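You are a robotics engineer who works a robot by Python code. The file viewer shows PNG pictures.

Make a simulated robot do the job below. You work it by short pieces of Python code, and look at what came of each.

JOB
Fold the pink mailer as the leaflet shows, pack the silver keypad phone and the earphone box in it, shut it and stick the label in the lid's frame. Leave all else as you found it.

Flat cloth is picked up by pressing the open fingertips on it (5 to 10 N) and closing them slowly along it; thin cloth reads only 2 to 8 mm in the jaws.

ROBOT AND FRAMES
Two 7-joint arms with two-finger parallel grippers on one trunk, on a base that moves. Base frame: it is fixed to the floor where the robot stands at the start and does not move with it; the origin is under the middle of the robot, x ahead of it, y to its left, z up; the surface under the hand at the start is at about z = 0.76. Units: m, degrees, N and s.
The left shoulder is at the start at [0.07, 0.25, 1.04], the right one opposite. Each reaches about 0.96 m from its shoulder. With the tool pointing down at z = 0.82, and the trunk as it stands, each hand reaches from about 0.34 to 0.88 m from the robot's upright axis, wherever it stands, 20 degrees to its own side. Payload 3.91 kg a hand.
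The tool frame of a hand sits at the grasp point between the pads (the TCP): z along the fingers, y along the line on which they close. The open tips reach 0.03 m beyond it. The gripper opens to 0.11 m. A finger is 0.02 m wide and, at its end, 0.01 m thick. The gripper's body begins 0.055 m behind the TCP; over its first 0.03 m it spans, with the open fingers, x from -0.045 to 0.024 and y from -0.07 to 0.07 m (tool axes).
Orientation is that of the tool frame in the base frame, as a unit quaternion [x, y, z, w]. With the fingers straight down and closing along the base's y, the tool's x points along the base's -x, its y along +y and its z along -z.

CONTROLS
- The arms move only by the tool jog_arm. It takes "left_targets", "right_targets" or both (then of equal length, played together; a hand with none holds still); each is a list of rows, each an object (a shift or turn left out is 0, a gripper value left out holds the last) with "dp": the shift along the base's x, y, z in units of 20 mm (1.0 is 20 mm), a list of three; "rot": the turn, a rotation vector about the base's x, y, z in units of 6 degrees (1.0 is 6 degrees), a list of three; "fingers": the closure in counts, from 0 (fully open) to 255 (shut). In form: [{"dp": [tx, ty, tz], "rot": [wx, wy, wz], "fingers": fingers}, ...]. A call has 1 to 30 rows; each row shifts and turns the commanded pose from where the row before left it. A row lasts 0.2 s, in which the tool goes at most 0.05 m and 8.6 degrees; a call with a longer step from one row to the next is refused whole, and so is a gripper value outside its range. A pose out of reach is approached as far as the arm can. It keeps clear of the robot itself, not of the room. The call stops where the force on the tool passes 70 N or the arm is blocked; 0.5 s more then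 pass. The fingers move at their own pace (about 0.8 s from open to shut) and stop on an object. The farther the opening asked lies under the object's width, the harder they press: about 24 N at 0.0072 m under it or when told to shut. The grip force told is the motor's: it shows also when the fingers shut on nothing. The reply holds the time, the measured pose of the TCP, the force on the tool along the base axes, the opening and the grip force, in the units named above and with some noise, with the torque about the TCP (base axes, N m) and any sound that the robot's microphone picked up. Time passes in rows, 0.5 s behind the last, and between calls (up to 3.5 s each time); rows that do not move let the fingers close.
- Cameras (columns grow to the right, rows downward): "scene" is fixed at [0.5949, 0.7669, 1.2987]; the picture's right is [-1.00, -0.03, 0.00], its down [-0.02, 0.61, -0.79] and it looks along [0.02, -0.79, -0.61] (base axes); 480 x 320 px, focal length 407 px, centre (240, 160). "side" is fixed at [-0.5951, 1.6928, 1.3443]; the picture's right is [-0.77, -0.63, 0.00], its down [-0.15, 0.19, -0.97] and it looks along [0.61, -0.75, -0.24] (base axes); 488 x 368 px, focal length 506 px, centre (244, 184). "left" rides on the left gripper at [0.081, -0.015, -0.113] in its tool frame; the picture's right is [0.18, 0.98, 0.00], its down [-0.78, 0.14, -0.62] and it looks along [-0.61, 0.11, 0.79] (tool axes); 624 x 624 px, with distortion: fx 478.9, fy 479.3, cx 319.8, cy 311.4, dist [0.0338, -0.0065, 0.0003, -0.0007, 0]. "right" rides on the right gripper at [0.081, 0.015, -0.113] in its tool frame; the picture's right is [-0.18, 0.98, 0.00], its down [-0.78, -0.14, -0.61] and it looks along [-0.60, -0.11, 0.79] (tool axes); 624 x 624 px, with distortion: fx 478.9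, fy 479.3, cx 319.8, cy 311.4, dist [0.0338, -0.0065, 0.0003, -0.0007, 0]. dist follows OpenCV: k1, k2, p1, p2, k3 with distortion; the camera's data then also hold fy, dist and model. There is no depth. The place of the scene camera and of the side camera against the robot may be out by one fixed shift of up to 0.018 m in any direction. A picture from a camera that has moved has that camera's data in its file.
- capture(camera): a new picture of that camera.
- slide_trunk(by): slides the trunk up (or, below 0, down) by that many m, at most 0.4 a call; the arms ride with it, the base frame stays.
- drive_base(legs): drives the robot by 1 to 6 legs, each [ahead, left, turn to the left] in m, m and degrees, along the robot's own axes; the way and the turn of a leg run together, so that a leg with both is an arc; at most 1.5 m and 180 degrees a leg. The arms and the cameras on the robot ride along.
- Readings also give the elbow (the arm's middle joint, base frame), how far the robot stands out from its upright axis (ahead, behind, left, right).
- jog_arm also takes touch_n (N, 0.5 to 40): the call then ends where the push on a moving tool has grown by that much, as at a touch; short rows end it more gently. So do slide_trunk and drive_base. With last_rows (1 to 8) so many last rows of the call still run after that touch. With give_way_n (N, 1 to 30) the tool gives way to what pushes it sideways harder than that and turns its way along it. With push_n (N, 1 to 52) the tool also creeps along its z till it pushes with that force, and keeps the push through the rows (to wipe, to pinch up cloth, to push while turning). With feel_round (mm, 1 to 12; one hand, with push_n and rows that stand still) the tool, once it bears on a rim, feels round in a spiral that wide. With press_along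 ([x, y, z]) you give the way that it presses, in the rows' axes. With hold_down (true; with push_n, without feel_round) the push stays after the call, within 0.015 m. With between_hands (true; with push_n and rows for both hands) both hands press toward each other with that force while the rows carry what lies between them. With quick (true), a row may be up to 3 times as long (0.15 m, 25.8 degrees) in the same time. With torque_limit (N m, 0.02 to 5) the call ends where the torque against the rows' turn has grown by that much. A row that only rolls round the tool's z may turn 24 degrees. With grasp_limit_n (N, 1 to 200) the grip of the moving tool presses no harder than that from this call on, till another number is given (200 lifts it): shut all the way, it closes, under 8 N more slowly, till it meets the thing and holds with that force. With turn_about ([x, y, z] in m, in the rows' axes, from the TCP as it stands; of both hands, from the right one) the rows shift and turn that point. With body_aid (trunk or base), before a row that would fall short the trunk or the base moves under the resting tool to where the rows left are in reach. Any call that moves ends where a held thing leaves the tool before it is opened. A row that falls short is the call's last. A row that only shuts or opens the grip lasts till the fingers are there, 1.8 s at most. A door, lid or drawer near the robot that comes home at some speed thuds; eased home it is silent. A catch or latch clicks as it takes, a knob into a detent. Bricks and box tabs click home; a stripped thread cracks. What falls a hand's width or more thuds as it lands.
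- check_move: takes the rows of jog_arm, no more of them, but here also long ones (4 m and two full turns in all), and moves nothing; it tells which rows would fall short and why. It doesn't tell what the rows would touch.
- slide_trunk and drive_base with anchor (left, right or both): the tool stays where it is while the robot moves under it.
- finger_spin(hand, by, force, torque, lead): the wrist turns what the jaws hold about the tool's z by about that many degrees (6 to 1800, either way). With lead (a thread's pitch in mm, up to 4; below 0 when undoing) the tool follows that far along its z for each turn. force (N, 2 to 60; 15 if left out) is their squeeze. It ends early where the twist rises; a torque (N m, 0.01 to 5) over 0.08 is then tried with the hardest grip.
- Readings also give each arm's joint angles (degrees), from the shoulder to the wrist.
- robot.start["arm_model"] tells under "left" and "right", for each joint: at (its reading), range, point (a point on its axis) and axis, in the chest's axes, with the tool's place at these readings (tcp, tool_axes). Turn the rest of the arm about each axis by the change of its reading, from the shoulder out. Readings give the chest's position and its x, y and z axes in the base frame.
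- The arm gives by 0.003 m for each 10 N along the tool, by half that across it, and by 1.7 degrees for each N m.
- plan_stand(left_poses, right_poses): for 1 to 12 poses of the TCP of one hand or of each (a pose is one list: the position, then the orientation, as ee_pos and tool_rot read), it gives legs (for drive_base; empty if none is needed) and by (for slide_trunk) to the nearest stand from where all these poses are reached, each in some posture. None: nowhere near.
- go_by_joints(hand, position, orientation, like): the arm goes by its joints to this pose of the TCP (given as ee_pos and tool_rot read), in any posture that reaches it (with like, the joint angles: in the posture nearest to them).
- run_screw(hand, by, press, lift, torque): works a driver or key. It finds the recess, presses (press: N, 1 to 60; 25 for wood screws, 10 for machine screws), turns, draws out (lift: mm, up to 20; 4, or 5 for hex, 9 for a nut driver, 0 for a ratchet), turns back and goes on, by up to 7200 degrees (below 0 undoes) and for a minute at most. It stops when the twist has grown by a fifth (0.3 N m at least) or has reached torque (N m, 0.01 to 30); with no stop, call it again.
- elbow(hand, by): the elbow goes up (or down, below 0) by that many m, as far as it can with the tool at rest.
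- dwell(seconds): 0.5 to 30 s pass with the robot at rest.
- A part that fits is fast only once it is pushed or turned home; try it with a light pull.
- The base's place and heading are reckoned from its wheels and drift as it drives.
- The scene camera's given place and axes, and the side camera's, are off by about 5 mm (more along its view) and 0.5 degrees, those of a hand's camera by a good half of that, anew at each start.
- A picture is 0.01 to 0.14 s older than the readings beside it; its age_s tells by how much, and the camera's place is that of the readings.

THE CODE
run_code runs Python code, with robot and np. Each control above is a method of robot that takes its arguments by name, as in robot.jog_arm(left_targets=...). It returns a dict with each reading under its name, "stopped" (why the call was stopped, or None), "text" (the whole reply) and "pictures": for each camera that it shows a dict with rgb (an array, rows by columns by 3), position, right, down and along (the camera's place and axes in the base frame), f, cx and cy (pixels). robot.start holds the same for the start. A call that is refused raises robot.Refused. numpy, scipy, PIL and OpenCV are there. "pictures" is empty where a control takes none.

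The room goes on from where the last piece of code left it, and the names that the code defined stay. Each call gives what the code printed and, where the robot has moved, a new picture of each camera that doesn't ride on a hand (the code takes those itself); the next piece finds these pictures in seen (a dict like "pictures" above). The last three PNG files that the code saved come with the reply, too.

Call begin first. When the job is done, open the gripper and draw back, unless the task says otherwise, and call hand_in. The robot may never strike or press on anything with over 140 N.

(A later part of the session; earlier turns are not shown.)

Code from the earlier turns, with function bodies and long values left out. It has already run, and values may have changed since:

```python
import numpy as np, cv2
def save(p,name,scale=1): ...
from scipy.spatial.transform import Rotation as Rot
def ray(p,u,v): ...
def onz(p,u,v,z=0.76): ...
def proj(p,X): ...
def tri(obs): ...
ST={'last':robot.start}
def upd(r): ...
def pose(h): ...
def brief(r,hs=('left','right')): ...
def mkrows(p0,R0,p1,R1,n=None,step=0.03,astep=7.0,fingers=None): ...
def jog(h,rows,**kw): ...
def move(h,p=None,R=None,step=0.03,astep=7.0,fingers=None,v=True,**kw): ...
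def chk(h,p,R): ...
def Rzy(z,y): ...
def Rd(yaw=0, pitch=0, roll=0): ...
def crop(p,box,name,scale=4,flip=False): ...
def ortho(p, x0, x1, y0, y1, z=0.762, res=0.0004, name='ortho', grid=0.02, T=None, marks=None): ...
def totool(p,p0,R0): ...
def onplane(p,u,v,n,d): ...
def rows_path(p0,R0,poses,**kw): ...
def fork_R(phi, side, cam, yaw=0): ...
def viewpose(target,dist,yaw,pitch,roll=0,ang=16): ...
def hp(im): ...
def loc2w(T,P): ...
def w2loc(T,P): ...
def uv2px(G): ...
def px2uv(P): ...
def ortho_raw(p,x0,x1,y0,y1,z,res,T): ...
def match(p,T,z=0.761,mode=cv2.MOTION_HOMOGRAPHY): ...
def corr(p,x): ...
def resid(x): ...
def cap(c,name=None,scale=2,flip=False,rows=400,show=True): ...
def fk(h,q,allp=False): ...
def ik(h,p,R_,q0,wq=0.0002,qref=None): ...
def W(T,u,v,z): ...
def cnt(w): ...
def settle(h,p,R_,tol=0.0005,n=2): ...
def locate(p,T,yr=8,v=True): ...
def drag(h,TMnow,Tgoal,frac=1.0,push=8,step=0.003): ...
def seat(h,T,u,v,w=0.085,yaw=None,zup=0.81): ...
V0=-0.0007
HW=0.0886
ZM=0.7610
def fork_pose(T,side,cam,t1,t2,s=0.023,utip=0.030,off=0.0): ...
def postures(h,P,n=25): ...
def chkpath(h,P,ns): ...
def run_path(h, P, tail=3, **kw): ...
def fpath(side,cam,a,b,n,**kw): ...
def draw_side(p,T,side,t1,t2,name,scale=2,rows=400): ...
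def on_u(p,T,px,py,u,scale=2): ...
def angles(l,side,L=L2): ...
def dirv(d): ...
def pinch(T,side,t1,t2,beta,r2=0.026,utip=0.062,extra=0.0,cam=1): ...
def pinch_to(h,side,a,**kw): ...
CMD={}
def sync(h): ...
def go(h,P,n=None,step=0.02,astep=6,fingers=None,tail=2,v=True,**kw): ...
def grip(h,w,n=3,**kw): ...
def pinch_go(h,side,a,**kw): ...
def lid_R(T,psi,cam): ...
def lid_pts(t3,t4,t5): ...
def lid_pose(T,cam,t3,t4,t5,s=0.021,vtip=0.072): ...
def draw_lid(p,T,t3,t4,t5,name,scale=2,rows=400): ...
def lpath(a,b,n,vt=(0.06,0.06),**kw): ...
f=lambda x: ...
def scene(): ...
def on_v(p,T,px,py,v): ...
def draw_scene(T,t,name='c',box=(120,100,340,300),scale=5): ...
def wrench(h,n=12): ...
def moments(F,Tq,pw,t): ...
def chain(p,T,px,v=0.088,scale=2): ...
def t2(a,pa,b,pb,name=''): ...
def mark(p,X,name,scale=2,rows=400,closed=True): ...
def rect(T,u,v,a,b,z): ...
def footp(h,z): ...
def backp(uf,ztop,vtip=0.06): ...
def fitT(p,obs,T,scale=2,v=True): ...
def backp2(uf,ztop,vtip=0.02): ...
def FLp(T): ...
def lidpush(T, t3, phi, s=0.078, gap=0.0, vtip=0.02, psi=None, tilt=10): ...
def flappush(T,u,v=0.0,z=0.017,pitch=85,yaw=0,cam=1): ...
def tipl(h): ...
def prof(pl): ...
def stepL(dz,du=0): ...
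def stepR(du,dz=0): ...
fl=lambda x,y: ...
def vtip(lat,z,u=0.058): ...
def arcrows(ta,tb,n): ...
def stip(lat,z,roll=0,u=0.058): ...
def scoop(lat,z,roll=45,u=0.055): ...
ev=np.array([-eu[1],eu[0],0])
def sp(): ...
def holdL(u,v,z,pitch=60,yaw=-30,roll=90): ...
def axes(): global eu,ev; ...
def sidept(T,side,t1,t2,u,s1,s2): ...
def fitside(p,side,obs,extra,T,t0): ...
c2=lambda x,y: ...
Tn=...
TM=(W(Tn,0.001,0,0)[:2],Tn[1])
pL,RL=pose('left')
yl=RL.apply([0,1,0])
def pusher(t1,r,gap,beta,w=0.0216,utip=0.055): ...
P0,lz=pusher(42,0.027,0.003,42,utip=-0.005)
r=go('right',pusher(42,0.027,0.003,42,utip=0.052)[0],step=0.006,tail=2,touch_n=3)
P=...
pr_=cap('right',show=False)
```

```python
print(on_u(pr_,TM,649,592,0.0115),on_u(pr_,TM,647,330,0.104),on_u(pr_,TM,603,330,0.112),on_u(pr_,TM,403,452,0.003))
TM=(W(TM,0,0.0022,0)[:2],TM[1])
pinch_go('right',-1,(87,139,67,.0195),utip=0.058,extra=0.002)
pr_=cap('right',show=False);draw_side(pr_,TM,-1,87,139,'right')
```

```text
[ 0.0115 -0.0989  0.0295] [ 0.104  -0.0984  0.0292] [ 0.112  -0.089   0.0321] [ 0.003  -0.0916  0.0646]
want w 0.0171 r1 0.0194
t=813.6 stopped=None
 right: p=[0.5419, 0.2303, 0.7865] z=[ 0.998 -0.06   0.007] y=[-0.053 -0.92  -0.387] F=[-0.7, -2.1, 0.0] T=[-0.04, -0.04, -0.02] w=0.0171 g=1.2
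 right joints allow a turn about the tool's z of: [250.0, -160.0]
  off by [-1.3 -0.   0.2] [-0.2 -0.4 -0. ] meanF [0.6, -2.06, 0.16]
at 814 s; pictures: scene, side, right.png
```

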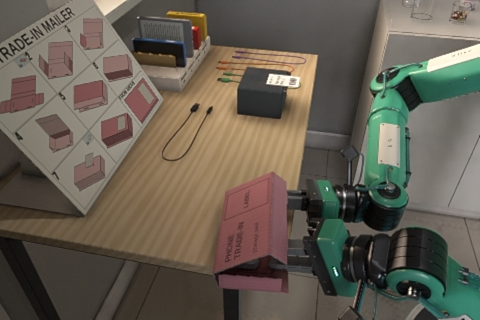

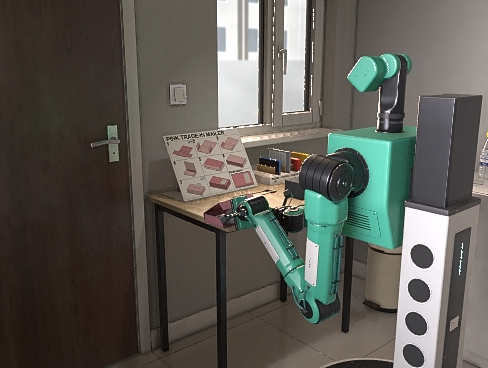

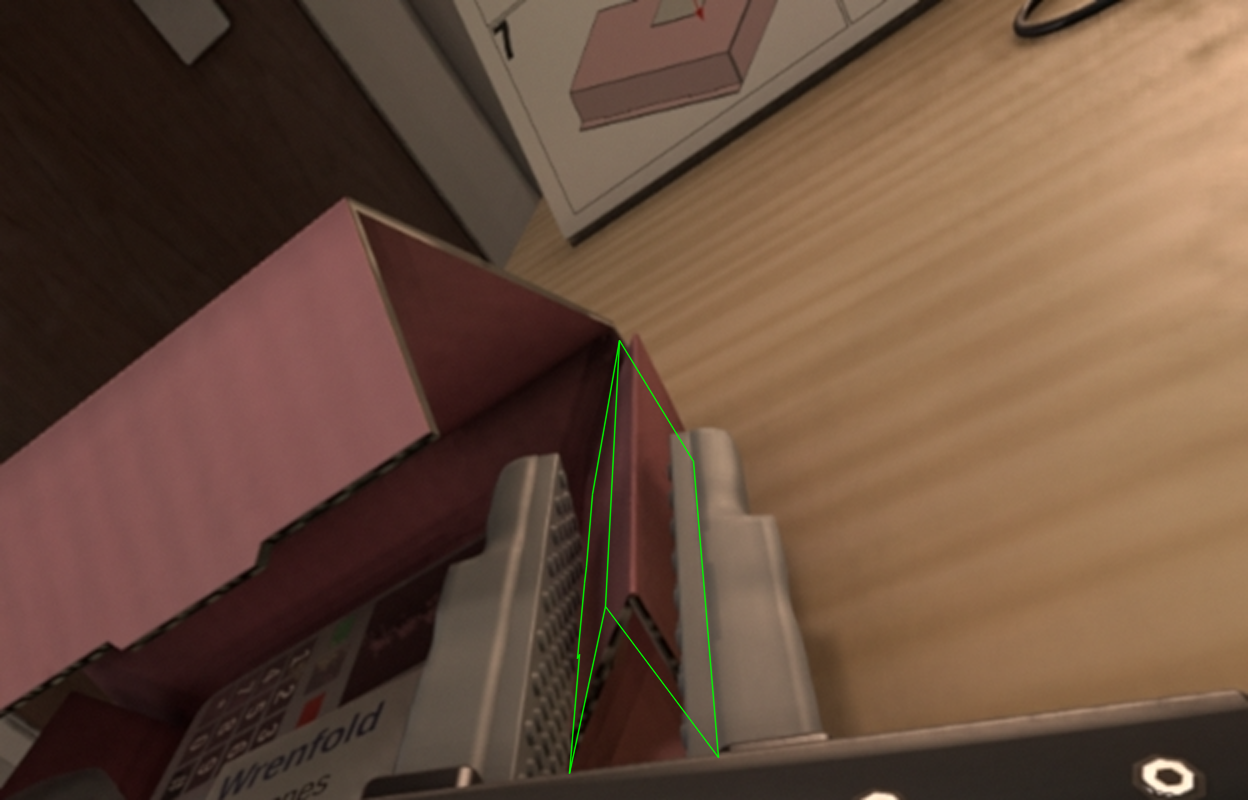

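```python
print(on_u(pr_,TM,632,598,0.0115),on_u(pr_,TM,636,337,0.104),on_u(pr_,TM,614,328,0.112))
TM=(W(TM,0,0.0008,0)[:2],TM[1])
for a in [(89.5,141,70,.0200),(90.5,144,72.5,.0203),(91,147,74.5,.0205)]:
    r=pinch_go('right',-1,a,utip=0.058,extra=0.0008)
    if 'click' in r['text']: print('CLICK at',a);break
pr_=cap('right',show=False);draw_side(pr_,TM,-1,a[0],a[1],'right')
```

```text
[ 0.0115 -0.0947  0.0312] [ 0.104  -0.0943  0.0307] [ 0.112  -0.0897  0.0324]
want w 0.0157 r1 0.02
t=815.1 stopped=None
 right: p=[0.5413, 0.2307, 0.7867] z=[ 0.998 -0.062  0.009] y=[-0.055 -0.937 -0.346] F=[-0.1, -1.8, 1.3] T=[-0.03, -0.02, -0.01] w=0.0156 g=0.5
 right joints allow a turn about the tool's z of: [250.0, -160.0]
  off by [-2.1 -1.5  1.2] [ 0.2 -0.5 -0.1] meanF [0.51, -2.04, 1.22]
want w 0.0149 r1 0.0203
t=816.6 stopped=None
 right: p=[0.5405, 0.2314, 0.784] z=[ 0.998 -0.059  0.004] y=[-0.055 -0.952 -0.301] F=[0.8, -2.5, 1.2] T=[-0.02, -0.01, -0.03] w=0.0149 g=1.2
 right joints allow a turn about the tool's z of: [250.0, -150.0]
  off by [-2.9 -1.1 -1. ] [-0.  -0.2  0. ] meanF [-0.03, -2.24, -0.05]
want w 0.014 r1 0.0205
t=818.1 stopped=None
 right: p=[0.5402, 0.2328, 0.7855] z=[ 0.998 -0.06   0.008] y=[-0.055 -0.962 -0.268] F=[-0.4, -2.4, 1.3] T=[-0.05, -0.06, -0.01] w=0.0138 g=1.0
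 right joints allow a turn about the tool's z of: [250.0, -150.0] | heard: click
  off by [-3.2  0.2  1. ] [ 0.  -0.4  0. ] meanF [-0.32, -1.52, -0.25]
CLICK at (91, 147, 74.5, 0.0205)
at 818 s; pictures: scene, side, right.png
```

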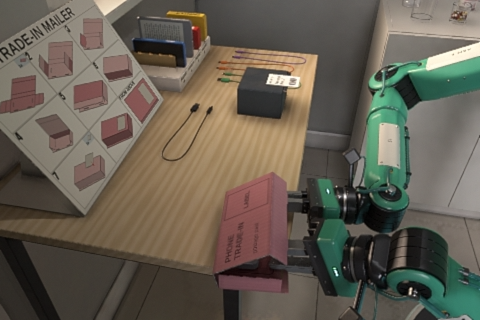

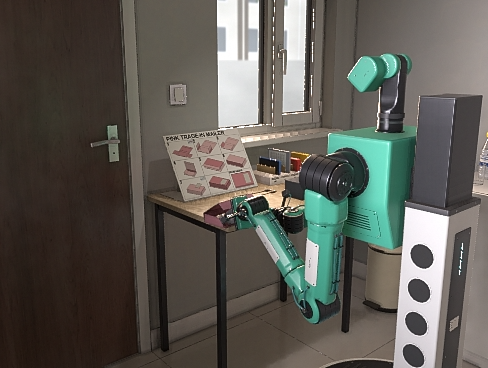

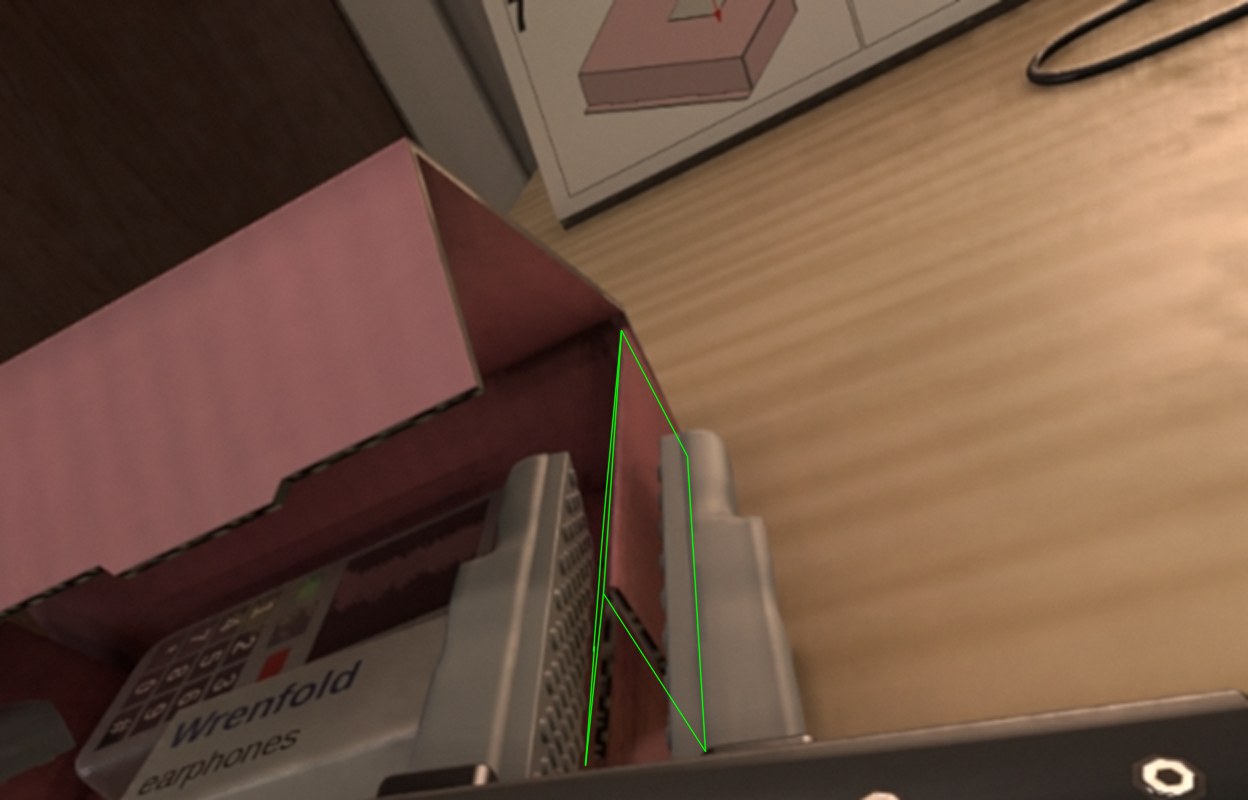

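```python
pc,Rc=CMD['right']
go('right',(pc+0.001*ev+[0,0,-0.0005],Rc),n=2,tail=5)
pr_=cap('right',show=False);crop(pr_,(220,120,420,390),'a',3.5)
r=upd(robot.dwell(seconds=20));print(r['right_mean force'],[l for l in r['text'].split('\n') if 'heard' in l])
go('right',(pc+[0,0,0.0015]-0.0005*ev,Rc),n=2,fingers=cnt(0.022),tail=4)
go('right',(pc+[0,0,0.0015]-0.0005*ev-0.075*Rc.apply([0,0,1]),Rc),step=0.01,tail=3)
pr_=cap('right',show=False);draw_side(pr_,TM,-1,91,148,'right');crop(pr_,(240,100,400,300),'c',5)
```

```text
t=819.6 stopped=None
 right: p=[0.54, 0.2329, 0.7851] z=[ 0.998 -0.06   0.008] y=[-0.055 -0.962 -0.268] F=[0.1, -3.2, 1.0] T=[-0.03, -0.01, 0.02] w=0.0138 g=1.0
 right joints allow a turn about the tool's z of: [250.0, -150.0]
  off by [-3.4 -0.7  1.1] [ 0.  -0.4  0. ] meanF [0.64, -2.7, 1.39]
[0.06, -2.18, 0.99] []
t=840.9 stopped=None
 right: p=[0.5389, 0.2324, 0.787] z=[ 0.998 -0.058  0.006] y=[-0.054 -0.962 -0.267] F=[-0.5, 0.8, 0.2] T=[0.02, 0.01, -0.03] w=0.0219 g=0.0
 right joints allow a turn about the tool's z of: [250.0, -150.0]
  off by [-4.5  0.3  1. ] [-0.1 -0.4  0.1] meanF [0.42, 0.04, 0.11]
t=843.2 stopped=None
 right: p=[0.4659, 0.2353, 0.7869] z=[ 0.998 -0.056  0.005] y=[-0.053 -0.962 -0.268] F=[0.0, -0.7, -1.3] T=[0.02, -0.04, -0.03] w=0.0219 g=0.1
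 right joints allow a turn about the tool's z of: [300.0, -150.0]
  off by [-2.6 -1.3  0.9] [ 0.  -0.3  0.2] meanF [-0.12, -0.21, 0.11]
at 843 s; pictures: scene, side, a.png, right.png, c.png
```

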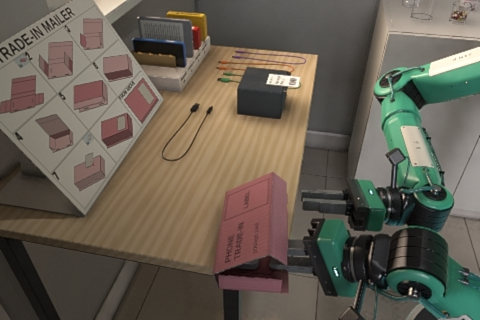

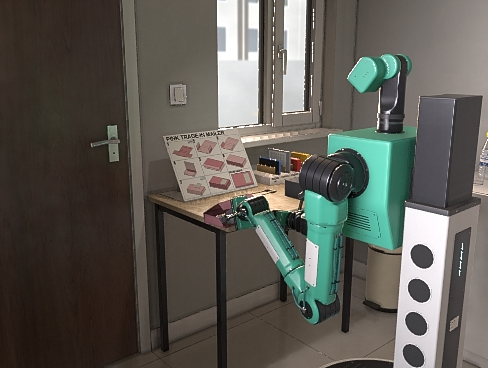

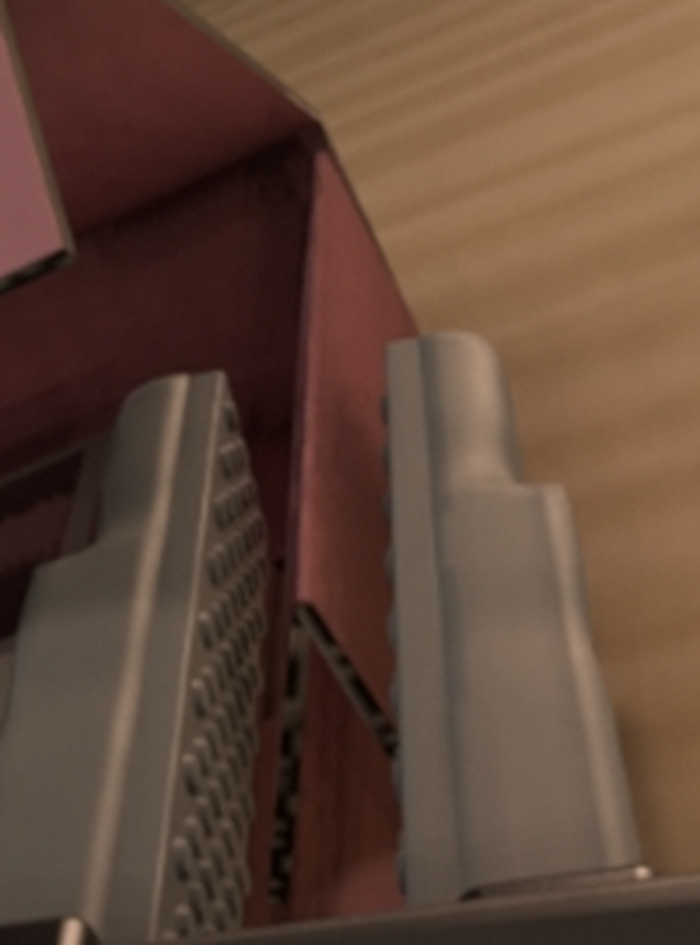

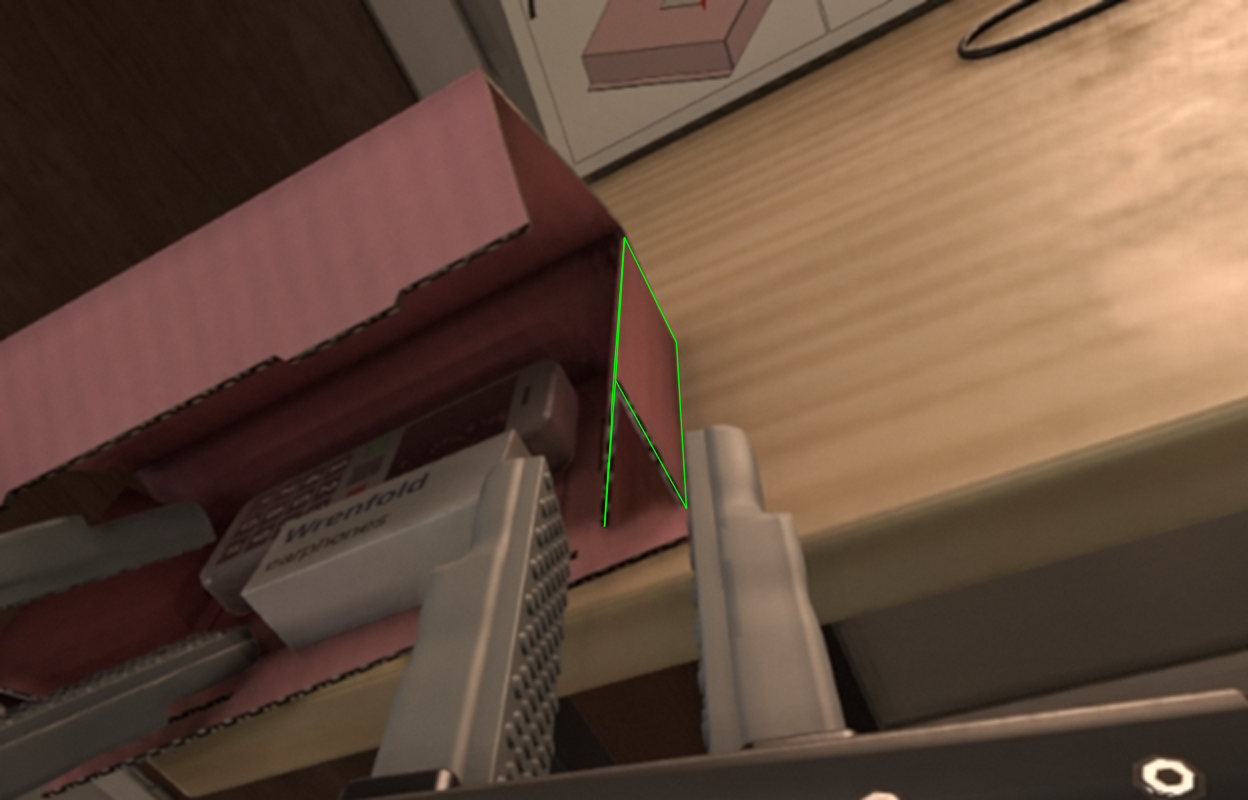

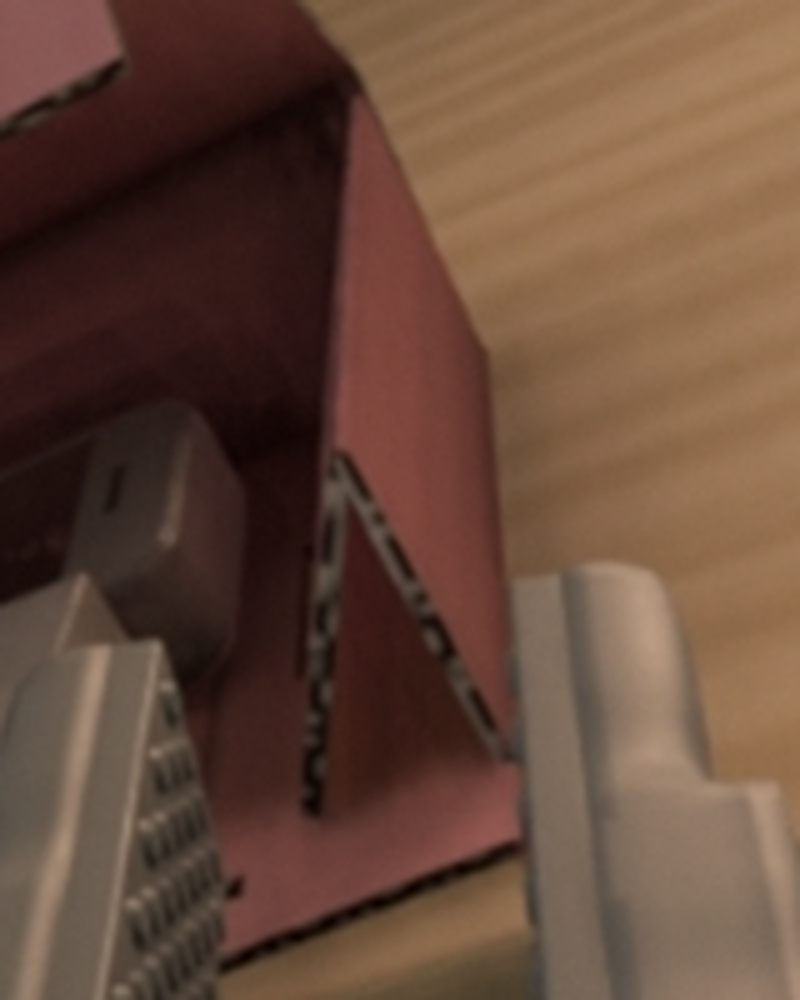

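```python
def avgcap(c,n=4):
    return np.mean([robot.capture(camera=c)['pictures'][c]['rgb'].astype(np.float32).mean(2) for i in range(n)],0)
def shift(A,B,box):
    x0,y0,x1,y1=box
    a=cv2.GaussianBlur(A,(0,0),1)[y0:y1,x0:x1].astype(np.float32);b=cv2.GaussianBlur(B,(0,0),1)[y0:y1,x0:x1].astype(np.float32)
    cc,M=cv2.findTransformECC(a,b,np.eye(2,3,dtype=np.float32),cv2.MOTION_TRANSLATION,(3,200,1e-7),None,1);return np.round(M[:,2],2)
A=avgcap('right');AL=avgcap('left')
for k in range(2):
    r=upd(robot.dwell(seconds=30));B=avgcap('right');BL=avgcap('left')
    print(r['t'],'R apex',shift(A,B,(298,180,322,204)),'R ref',shift(A,B,(250,205,290,240)),'L apex',shift(AL,BL,(315,145,340,168)),'L ref',shift(AL,BL,(195,100,225,130)))
```

```text
873.2 R apex [ 0.34 -0.54] R ref [ 0.11 -0.01] L apex [ 0.03 -0.21] L ref [-0.05 -0.17]
903.2 R apex [ 0.45 -0.73] R ref [ 0.15 -0.02] L apex [ 0.02 -0.37] L ref [-0.07 -0.25]
at 903 s; pictures: scene, side
```

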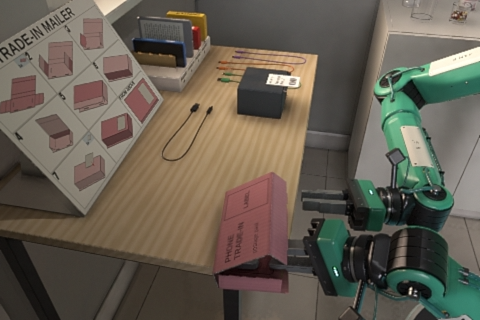

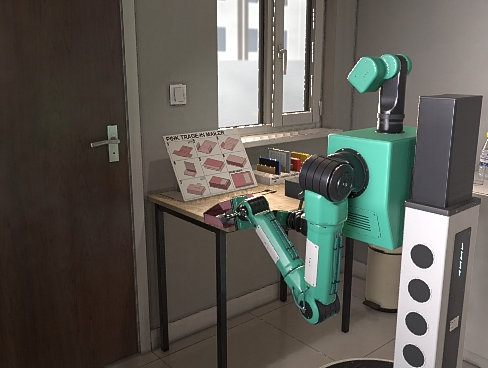

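```python
pL,RL=pose('left');CMD['left']=(pL,RL)
go('left',(pL+[0,0,0.003],RL),n=1,tail=1,v=False)
grip('left',0.0,n=5)
go('left',(pL-0.02*RL.apply([0,0,1])+[0,0,-0.012],RL),n=4,tail=0,v=False)
go('left',(pL-0.085*RL.apply([0,0,1])+[0,0,-0.03],RL),step=0.012,tail=2,v=False)
go('left',(W(TM,-0.07,0.2,0.83),RL),step=0.03,v=False)
go('right',(W(TM,-0.075,0.0,0.768),fork_R(90,-1,1,TM[1])),step=0.02,fingers=cnt(0.09),tail=4)
pr_=cap('right',show=False);mark(pr_,FLp(TM),'right');p=draw_scene(TM,(81,72,75))
L0=lidpush(TM,82,152,gap=0.015,vtip=0.012,tilt=12)
chkpath('left',[(L0[0]+0.11*ev,L0[1]),L0,lidpush(TM,87,181,vtip=0.012,tilt=12)],[20,4,5])
```

```text
t=905.3 stopped=None
 left: p=[0.5367, 0.3619, 0.7933] z=[ 0.829 -0.369 -0.421] y=[ 0.387 -0.167  0.907] F=[0.0, -0.9, 0.0] T=[-0.01, 0.06, 0.05] w=0.0001 g=18.9
 left joints allow a turn about the tool's z of: [210.0, 0.0]
t=912.0 stopped=None
 right: p=[0.4446, 0.3233, 0.7696] z=[ 0.998 -0.058  0.   ] y=[-0.058 -0.998  0.001] F=[-0.4, -0.5, 1.1] T=[0.0, 0.01, -0.01] w=0.0899 g=0.0
 right joints allow a turn about the tool's z of: [290.0, -140.0]
  off by [-1.1 -1.6  1.6] [-0.1  0.   0.1] meanF [-0.22, 0.05, 0.15]
29 every row is in reach
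at 912 s; pictures: scene, side, right.png, c.png
```

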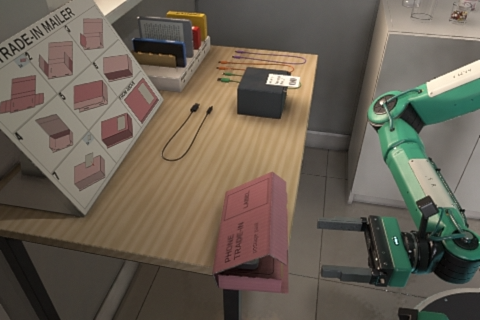

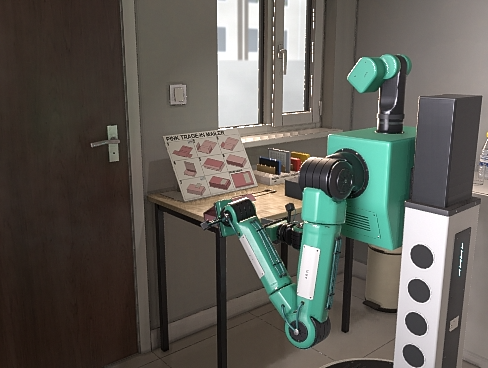

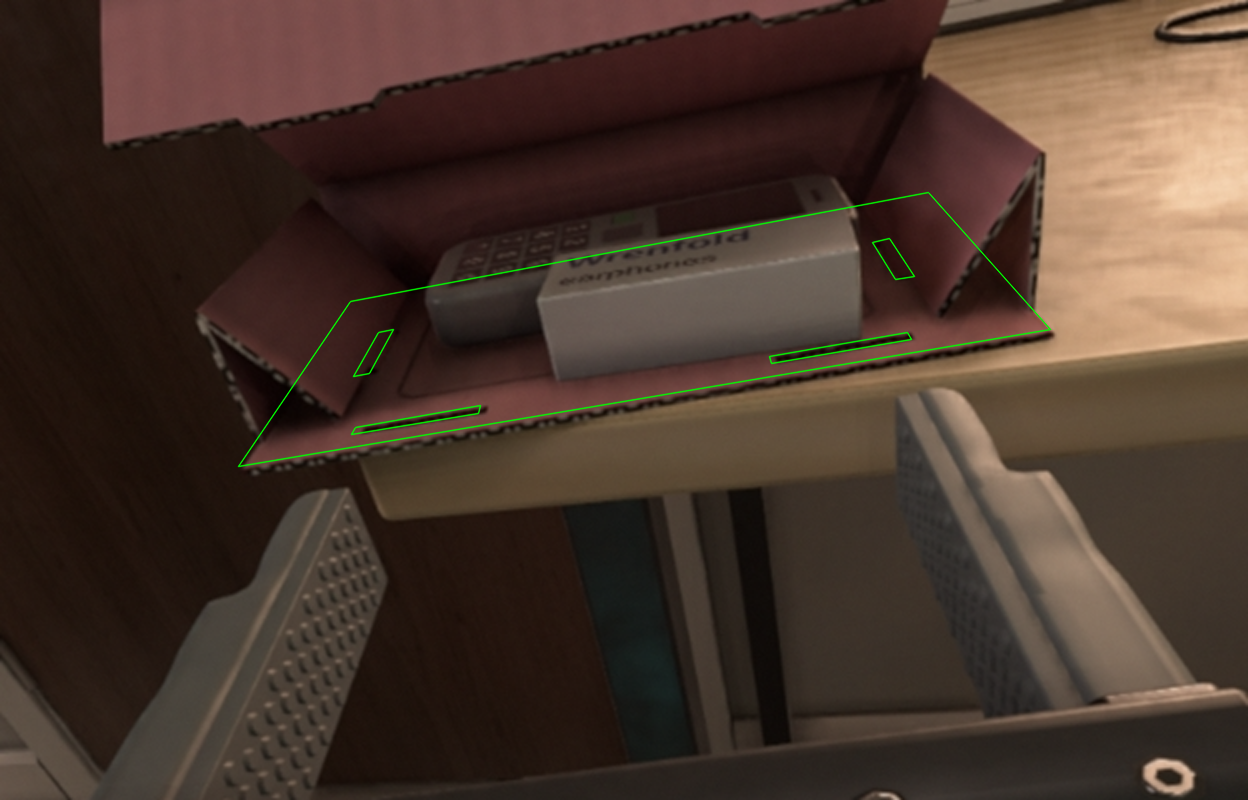

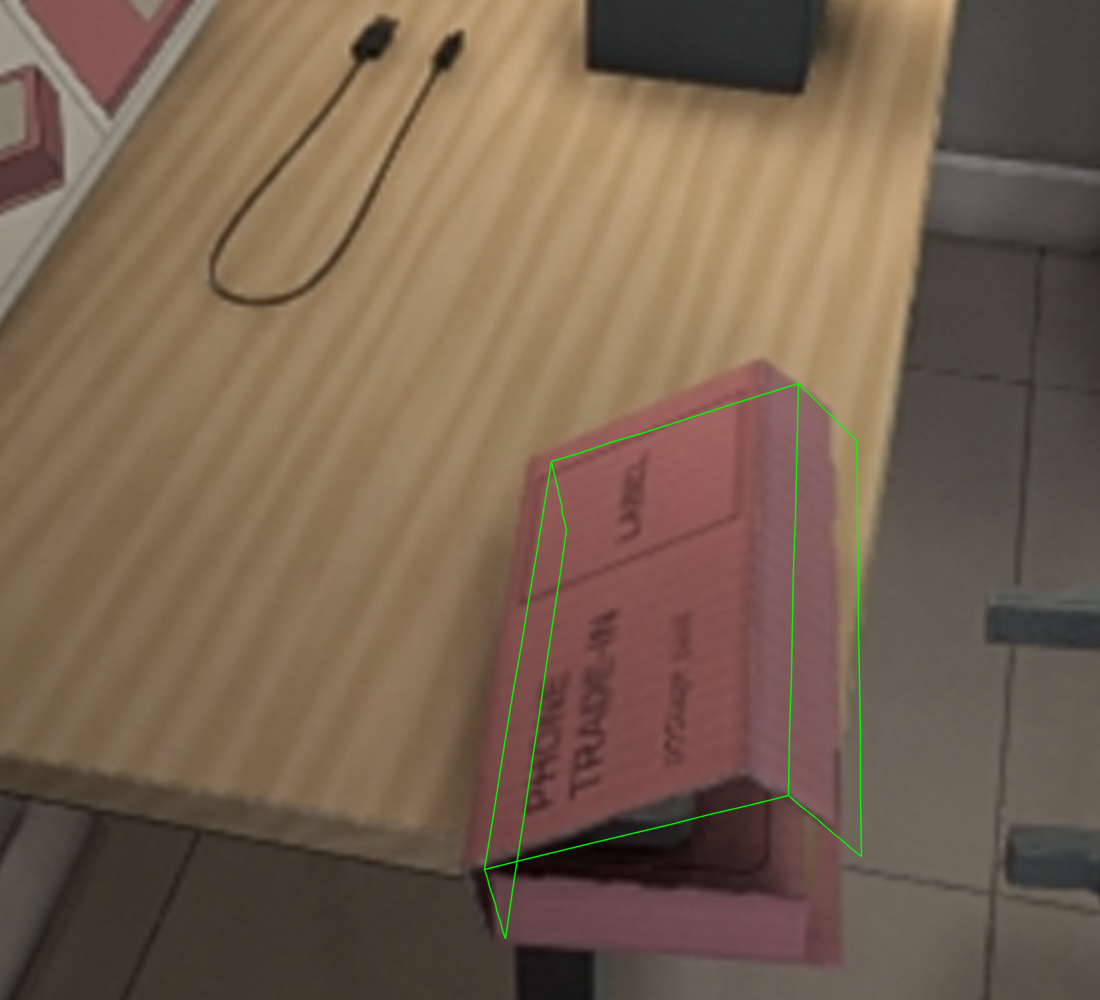

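```python
TMR=TM
TM=(W(TM,0.004,-0.0005,0)[:2],TM[1]);axes()
L0=lidpush(TM,77,143,gap=0.015,vtip=0.012,tilt=12)
go('left',(L0[0]+0.11*ev,L0[1]),step=0.025,astep=7,tail=4)
pl=cap('left',show=False);draw_lid(pl,TM,77,67,75,'left');mark(pl,FLp(TM),'a')
```

```text
t=918.7 stopped=None
 left: p=[0.6064, 0.4656, 0.8633] z=[-0.176 -0.972 -0.156] y=[-0.577  0.23  -0.784] F=[0.4, 0.4, -0.3] T=[0.01, 0.01, 0.01] w=0.0001 g=19.2
 left joints allow a turn about the tool's z of: [40.0, -350.0]
  off by [ 2.4 -0.9 -2.5] [-0.6 -0.   0.4] meanF [-0.03, -0.06, 0.08]
at 919 s; pictures: scene, side, left.png, a.png
```

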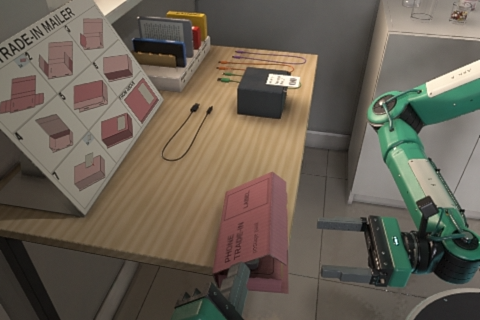

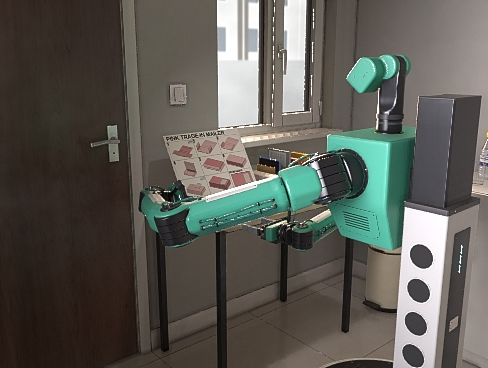

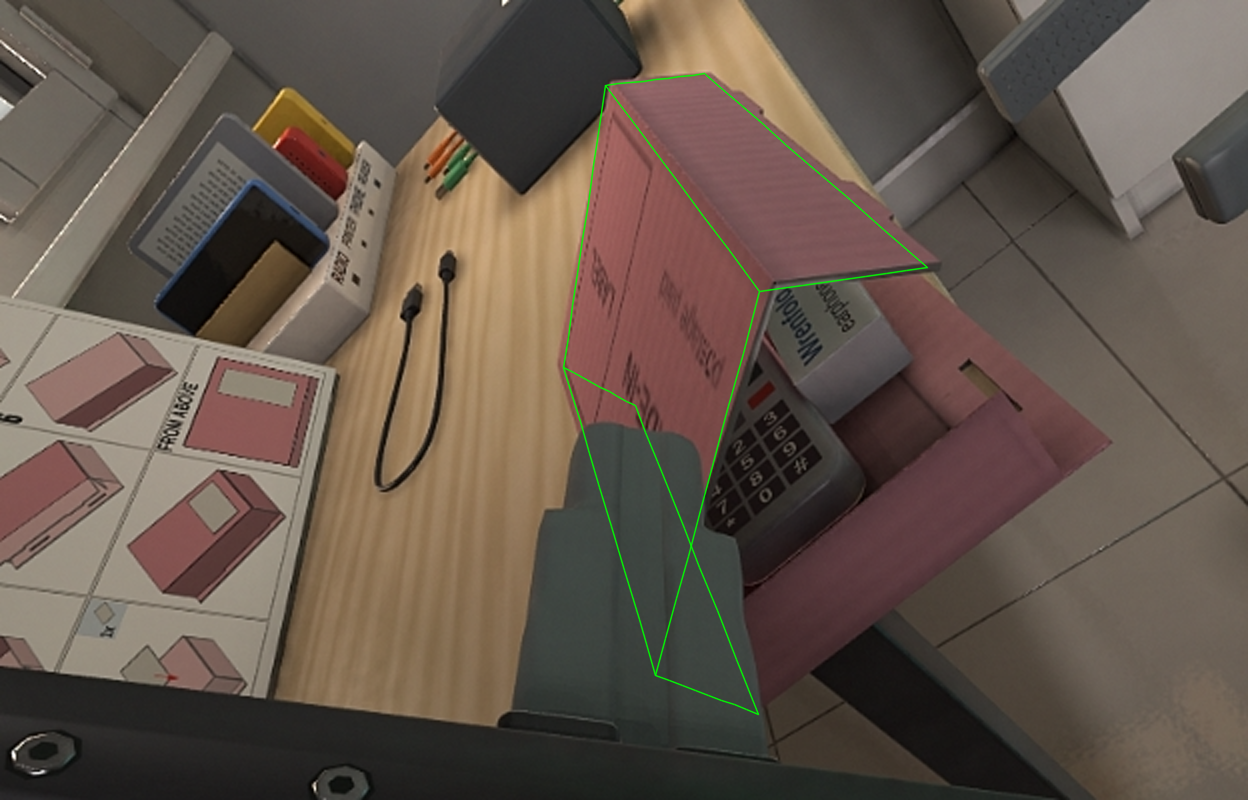

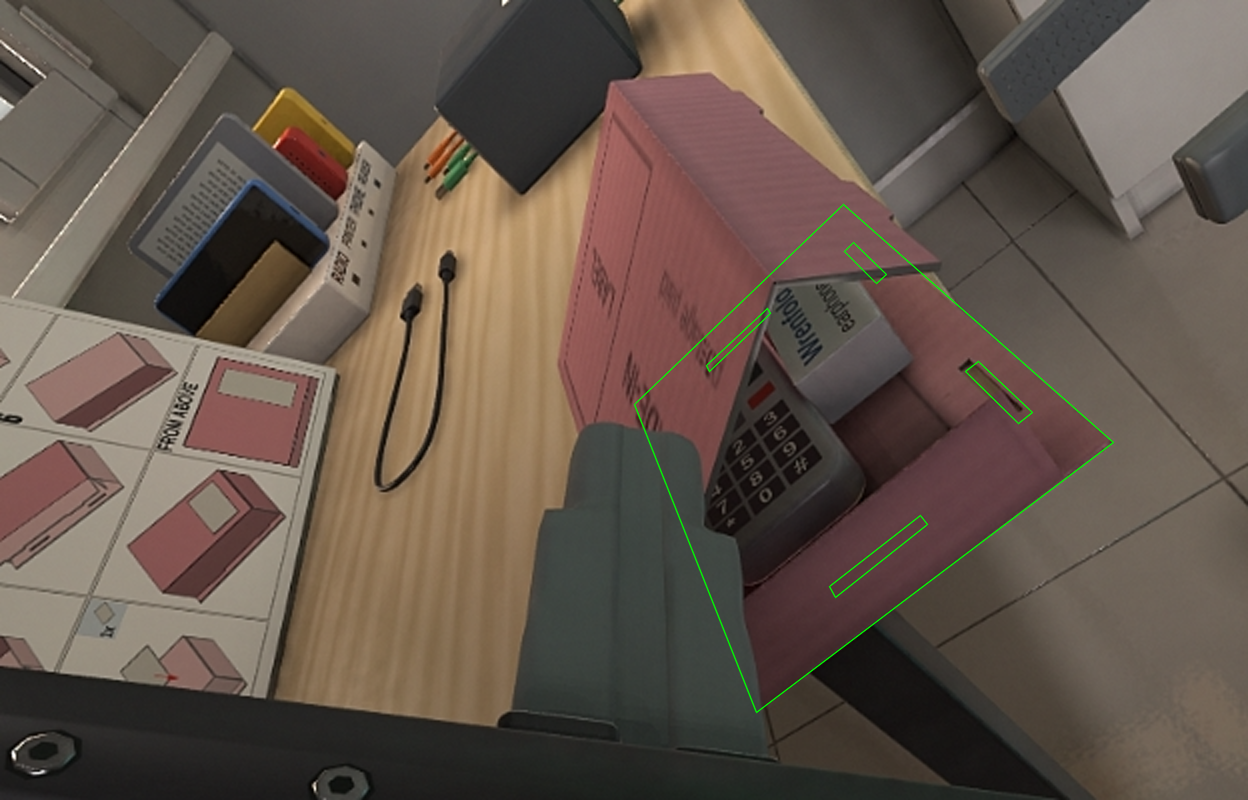

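```python
kw=dict(vtip=0.012,tilt=12)
go('left',lidpush(TM,77,144,gap=0.012,**kw),step=0.02,tail=2,v=False)
go('left',lidpush(TM,77,144,gap=0.002,**kw),n=3,tail=2,v=False)
P=[lidpush(TM,min(88,77+(f-144)*0.45),f,**kw) for f in np.arange(146,174.1,2)]
go('left',P,step=0.01,tail=5)
pl=cap('left',show=False);mark(pl,FLp(TM),'left');pr_=cap('right',show=False);mark(pr_,FLp(TMR),'right')
```

```text
t=925.8 stopped=None
 left: p=[0.5595, 0.3578, 0.817] z=[-0.073 -0.979 -0.192] y=[-0.091  0.198 -0.976] F=[-1.8, 0.0, 2.3] T=[-0.05, 0.01, 0.02] w=0.0001 g=19.3
 left joints allow a turn about the tool's z of: [20.0, -360.0]
  off by [ 0.7 -1.2 -2. ] [-0.9 -0.   0.4] meanF [-0.14, 0.88, 2.46]
at 926 s; pictures: scene, side, left.png, right.png
```

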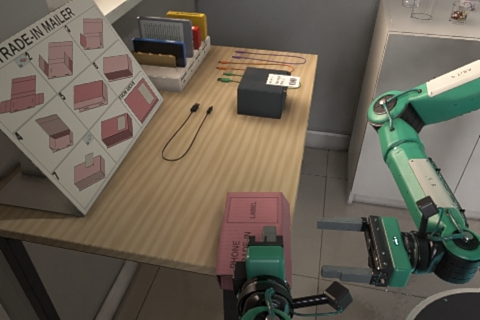

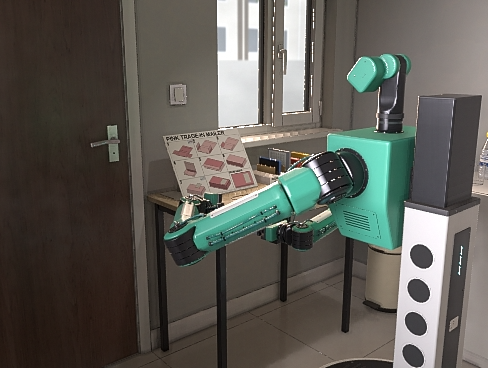

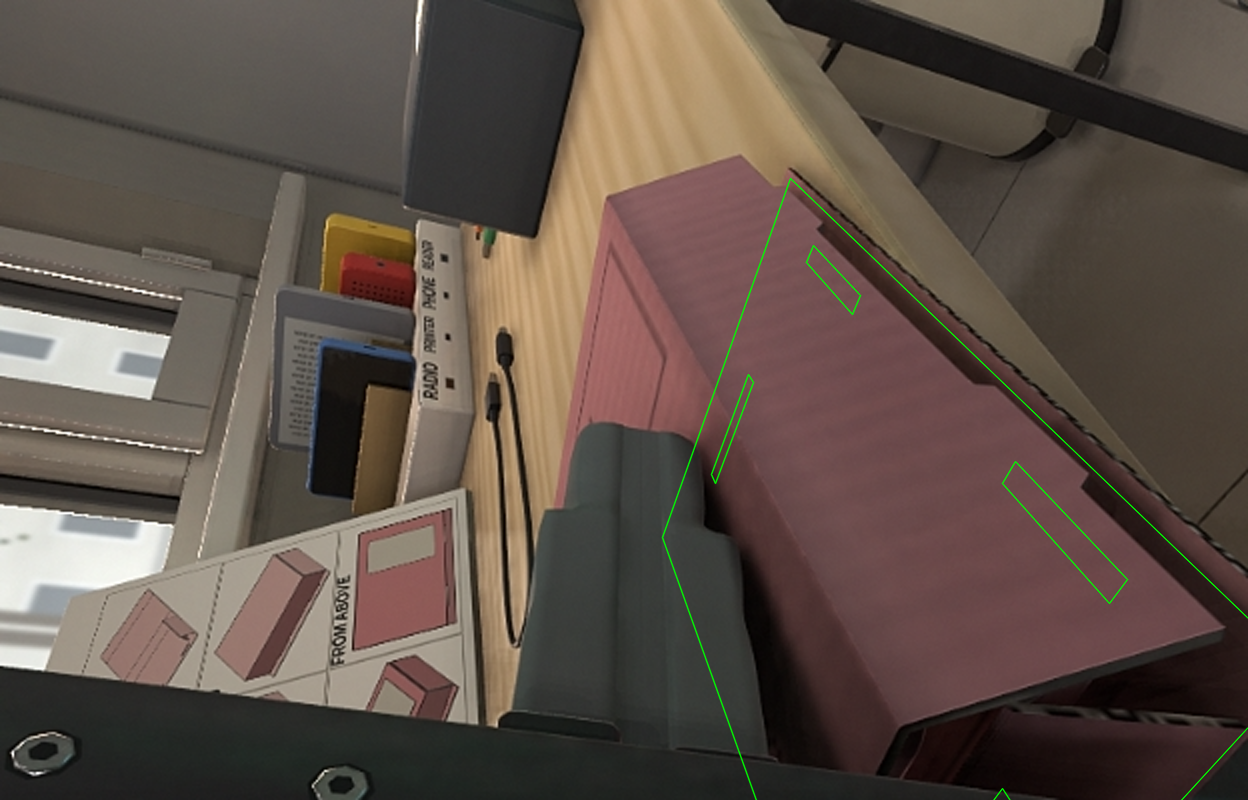

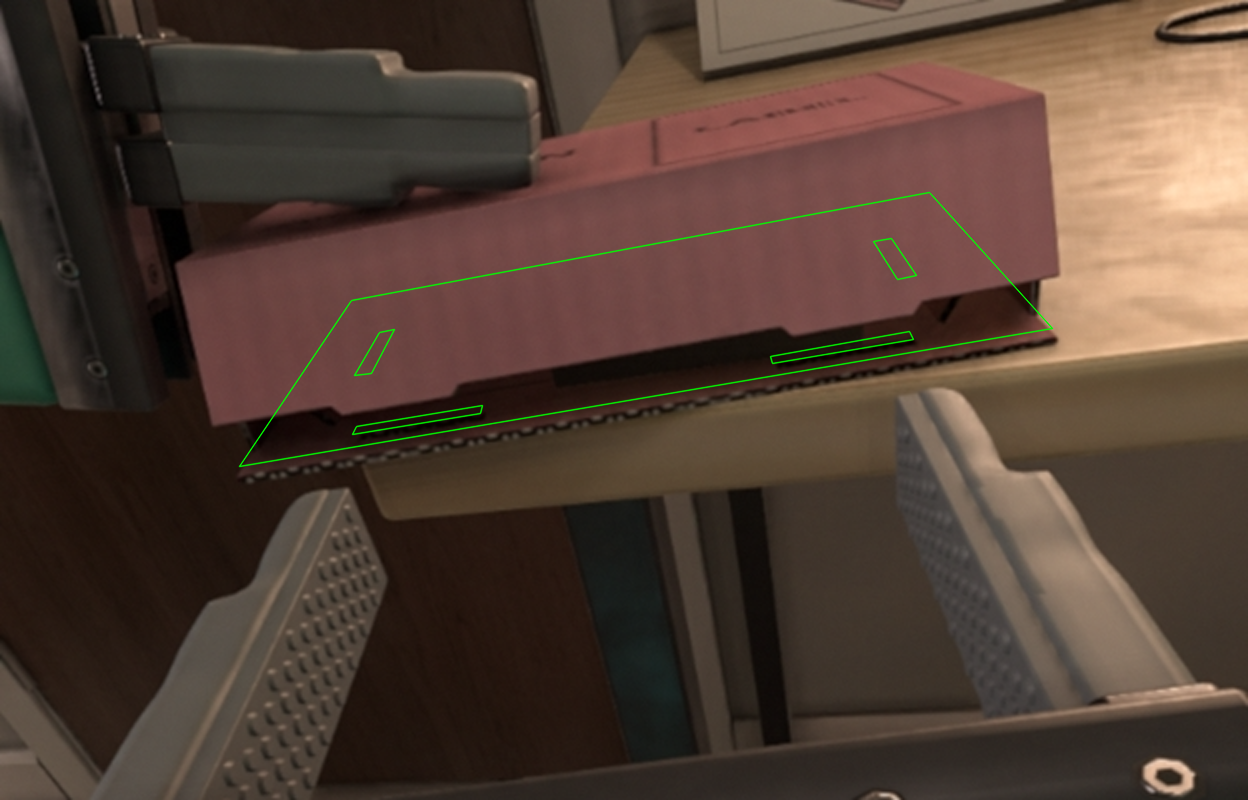

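```python
for n,px in [('flap end out',(1222,631)),('ridge',(900,728)),('wall top',(1012,708)),('wall mid',(1240,722))]:
    print(n,on_v(pl,TM,px[0]/2-.25,px[1]/2-.25,0.0882))
print(w2loc(TM,onz(pl,790/2-.25,169/2-.25,ZM)),w2loc(TM,onz(pl,1246/2-.25,568/2-.25,ZM)))
for a,b,n in [((790,169),(1056,339),'FR'),((1222,631),(213,425),'flapL'),((741,155),(1059,274),'flapR'),((900,728),(178,264),'ridgeL'),((608,197),(1044,94),'ridgeR')]:
    X=t2('left',a,'right',b,n);print('   ',w2loc(TM,X)-[0,0,ZM])
print(wrench('left',8))
```

```text
flap end out [-0.0036  0.0148]
ridge [0.0127 0.0433]
wall top [0.0088 0.0322]
wall mid [0.0079 0.0027]
[[-0.0014 -0.0929  0.761 ]] [[-0.0037  0.0749  0.761 ]]
FR [0.517  0.2291 0.7601] TT [ 0.0082 -0.1555  0.7601] [array([ 3.5, -0. ]), array([ 1.2, -4.2])]
    [[-0.0022 -0.0908 -0.0009]]
flapL [0.5259 0.4079 0.7735] TT [-0.0153  0.022   0.7735] [array([10.1, -0.2]), array([ 1.6, -3.5])]
    [[-0.004   0.0882  0.0125]]
flapR [0.5169 0.2298 0.7736] TT [ 0.008  -0.1548  0.7736] [array([3.3, 0.1]), array([ 1.2, -4.2])]
    [[-0.0022 -0.0902  0.0126]]
ridgeL [0.5423 0.4071 0.8028] TT [0.001  0.0242 0.8028] [array([7.4, 0.5]), array([ 0.4, -3.5])]
    [[0.0125 0.0884 0.0418]]
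ridgeR [0.5335 0.2289 0.8026] TT [ 0.0245 -0.1527  0.8026] [array([2.9, 0.4]), array([ 0.8, -4.2])]
    [[ 0.0144 -0.0901  0.0416]]
(array([-0.5625,  0.775 ,  2.0375]), array([-0.0612,  0.0087, -0.0213]))
at 928 s; pictures: scene, side
```

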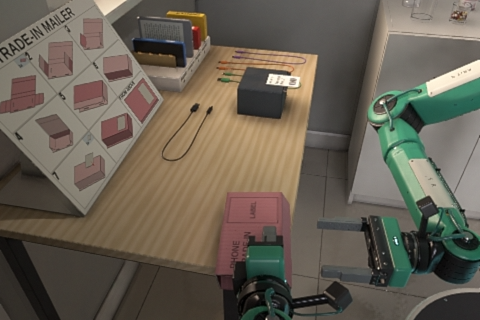

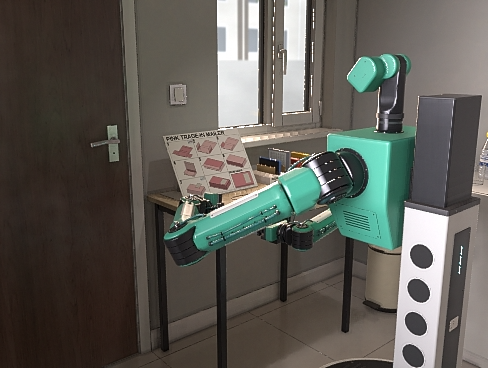

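```python
TM=(W(TM,-0.0028,-0.0007,0)[:2],TM[1]+0.5);axes()
def strad(u,v,ztip): return (W(TM,u,v,ZM+ztip+0.03),Rd(TM[1]+90))
Rm1=Rot.from_euler('z',TM[1],degrees=True)*Rzy([0.7,0,-0.7],[0,-1,0])*Rot.from_euler('z',45,degrees=True)
print(Rm1.apply([1,0,0]))
path=[(W(TM,-0.07,-0.06,0.85),CMD['right'][1]),(W(TM,-0.02,-0.08,0.89),Rm1),strad(0.06,-0.045,0.08)]
chkpath('right',path+[strad(0.058,-0.045,0.005)],[3,10,10,3])
```

```text
[ 0.4632 -0.7318  0.5   ]
26 every row is in reach
at 928 s; pictures: scene, side
```

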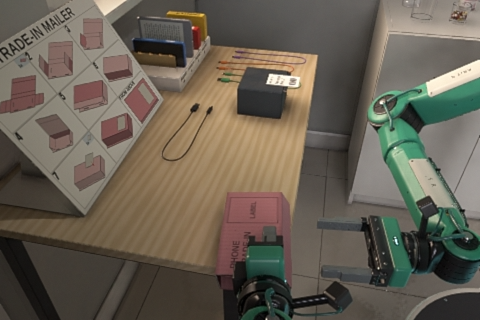

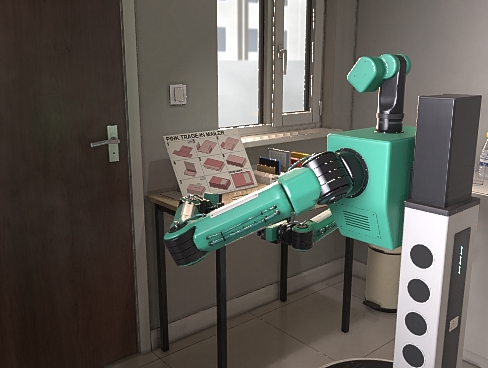

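```python
stepL(0.002)
go('right',path,step=0.02,astep=7,fingers=0,tail=3)
go('right',strad(0.061,-0.045,0.048),step=0.012,tail=4)
print(tipl('right'),ST['last']['right_joint angles'],ST['last']['right_elbow'])
pr_=cap('right',show=False);draw_lid(pr_,TM,80,93,68,'right');pl=cap('left',show=False);draw_lid(pl,TM,80,93,68,'left')
```

```text
L tip [0.0352 0.0124 0.051 ] [0.08, 0.07, 0.79] R [0.03, -0.25, 0.18] False
t=935.0 stopped=None
 right: p=[0.5763, 0.2681, 0.8723] z=[ 0.004 -0.002 -1.   ] y=[-0.999  0.052 -0.004] F=[-0.6, -0.3, -0.8] T=[-0.01, 0.01, -0.01] w=0.1102 g=0.2
 right joints allow a turn about the tool's z of: [210.0, -140.0]
  off by [-3.  -3.   1.3] [-0.1 -0.2 -0.1] meanF [-0.04, -0.18, -0.01]
t=936.5 stopped=None
 right: p=[0.578, 0.2669, 0.8395] z=[ 0.004 -0.004 -1.   ] y=[-0.999  0.052 -0.004] F=[-0.6, 0.0, -0.3] T=[0.04, 0.0, 0.02] w=0.1102 g=0.1
 right joints allow a turn about the tool's z of: [210.0, -140.0]
  off by [-2.3 -4.1  0.5] [-0.2 -0.2 -0.1] meanF [-0.14, -0.26, -0.16]
[ 0.059  -0.0494  0.0485] [69.7, 2.6, -58.8, 72.8, 59.5, -110.3, -37.5] [0.33, 0.0096, 0.9112]
at 937 s; pictures: scene, side, right.png, left.png
```

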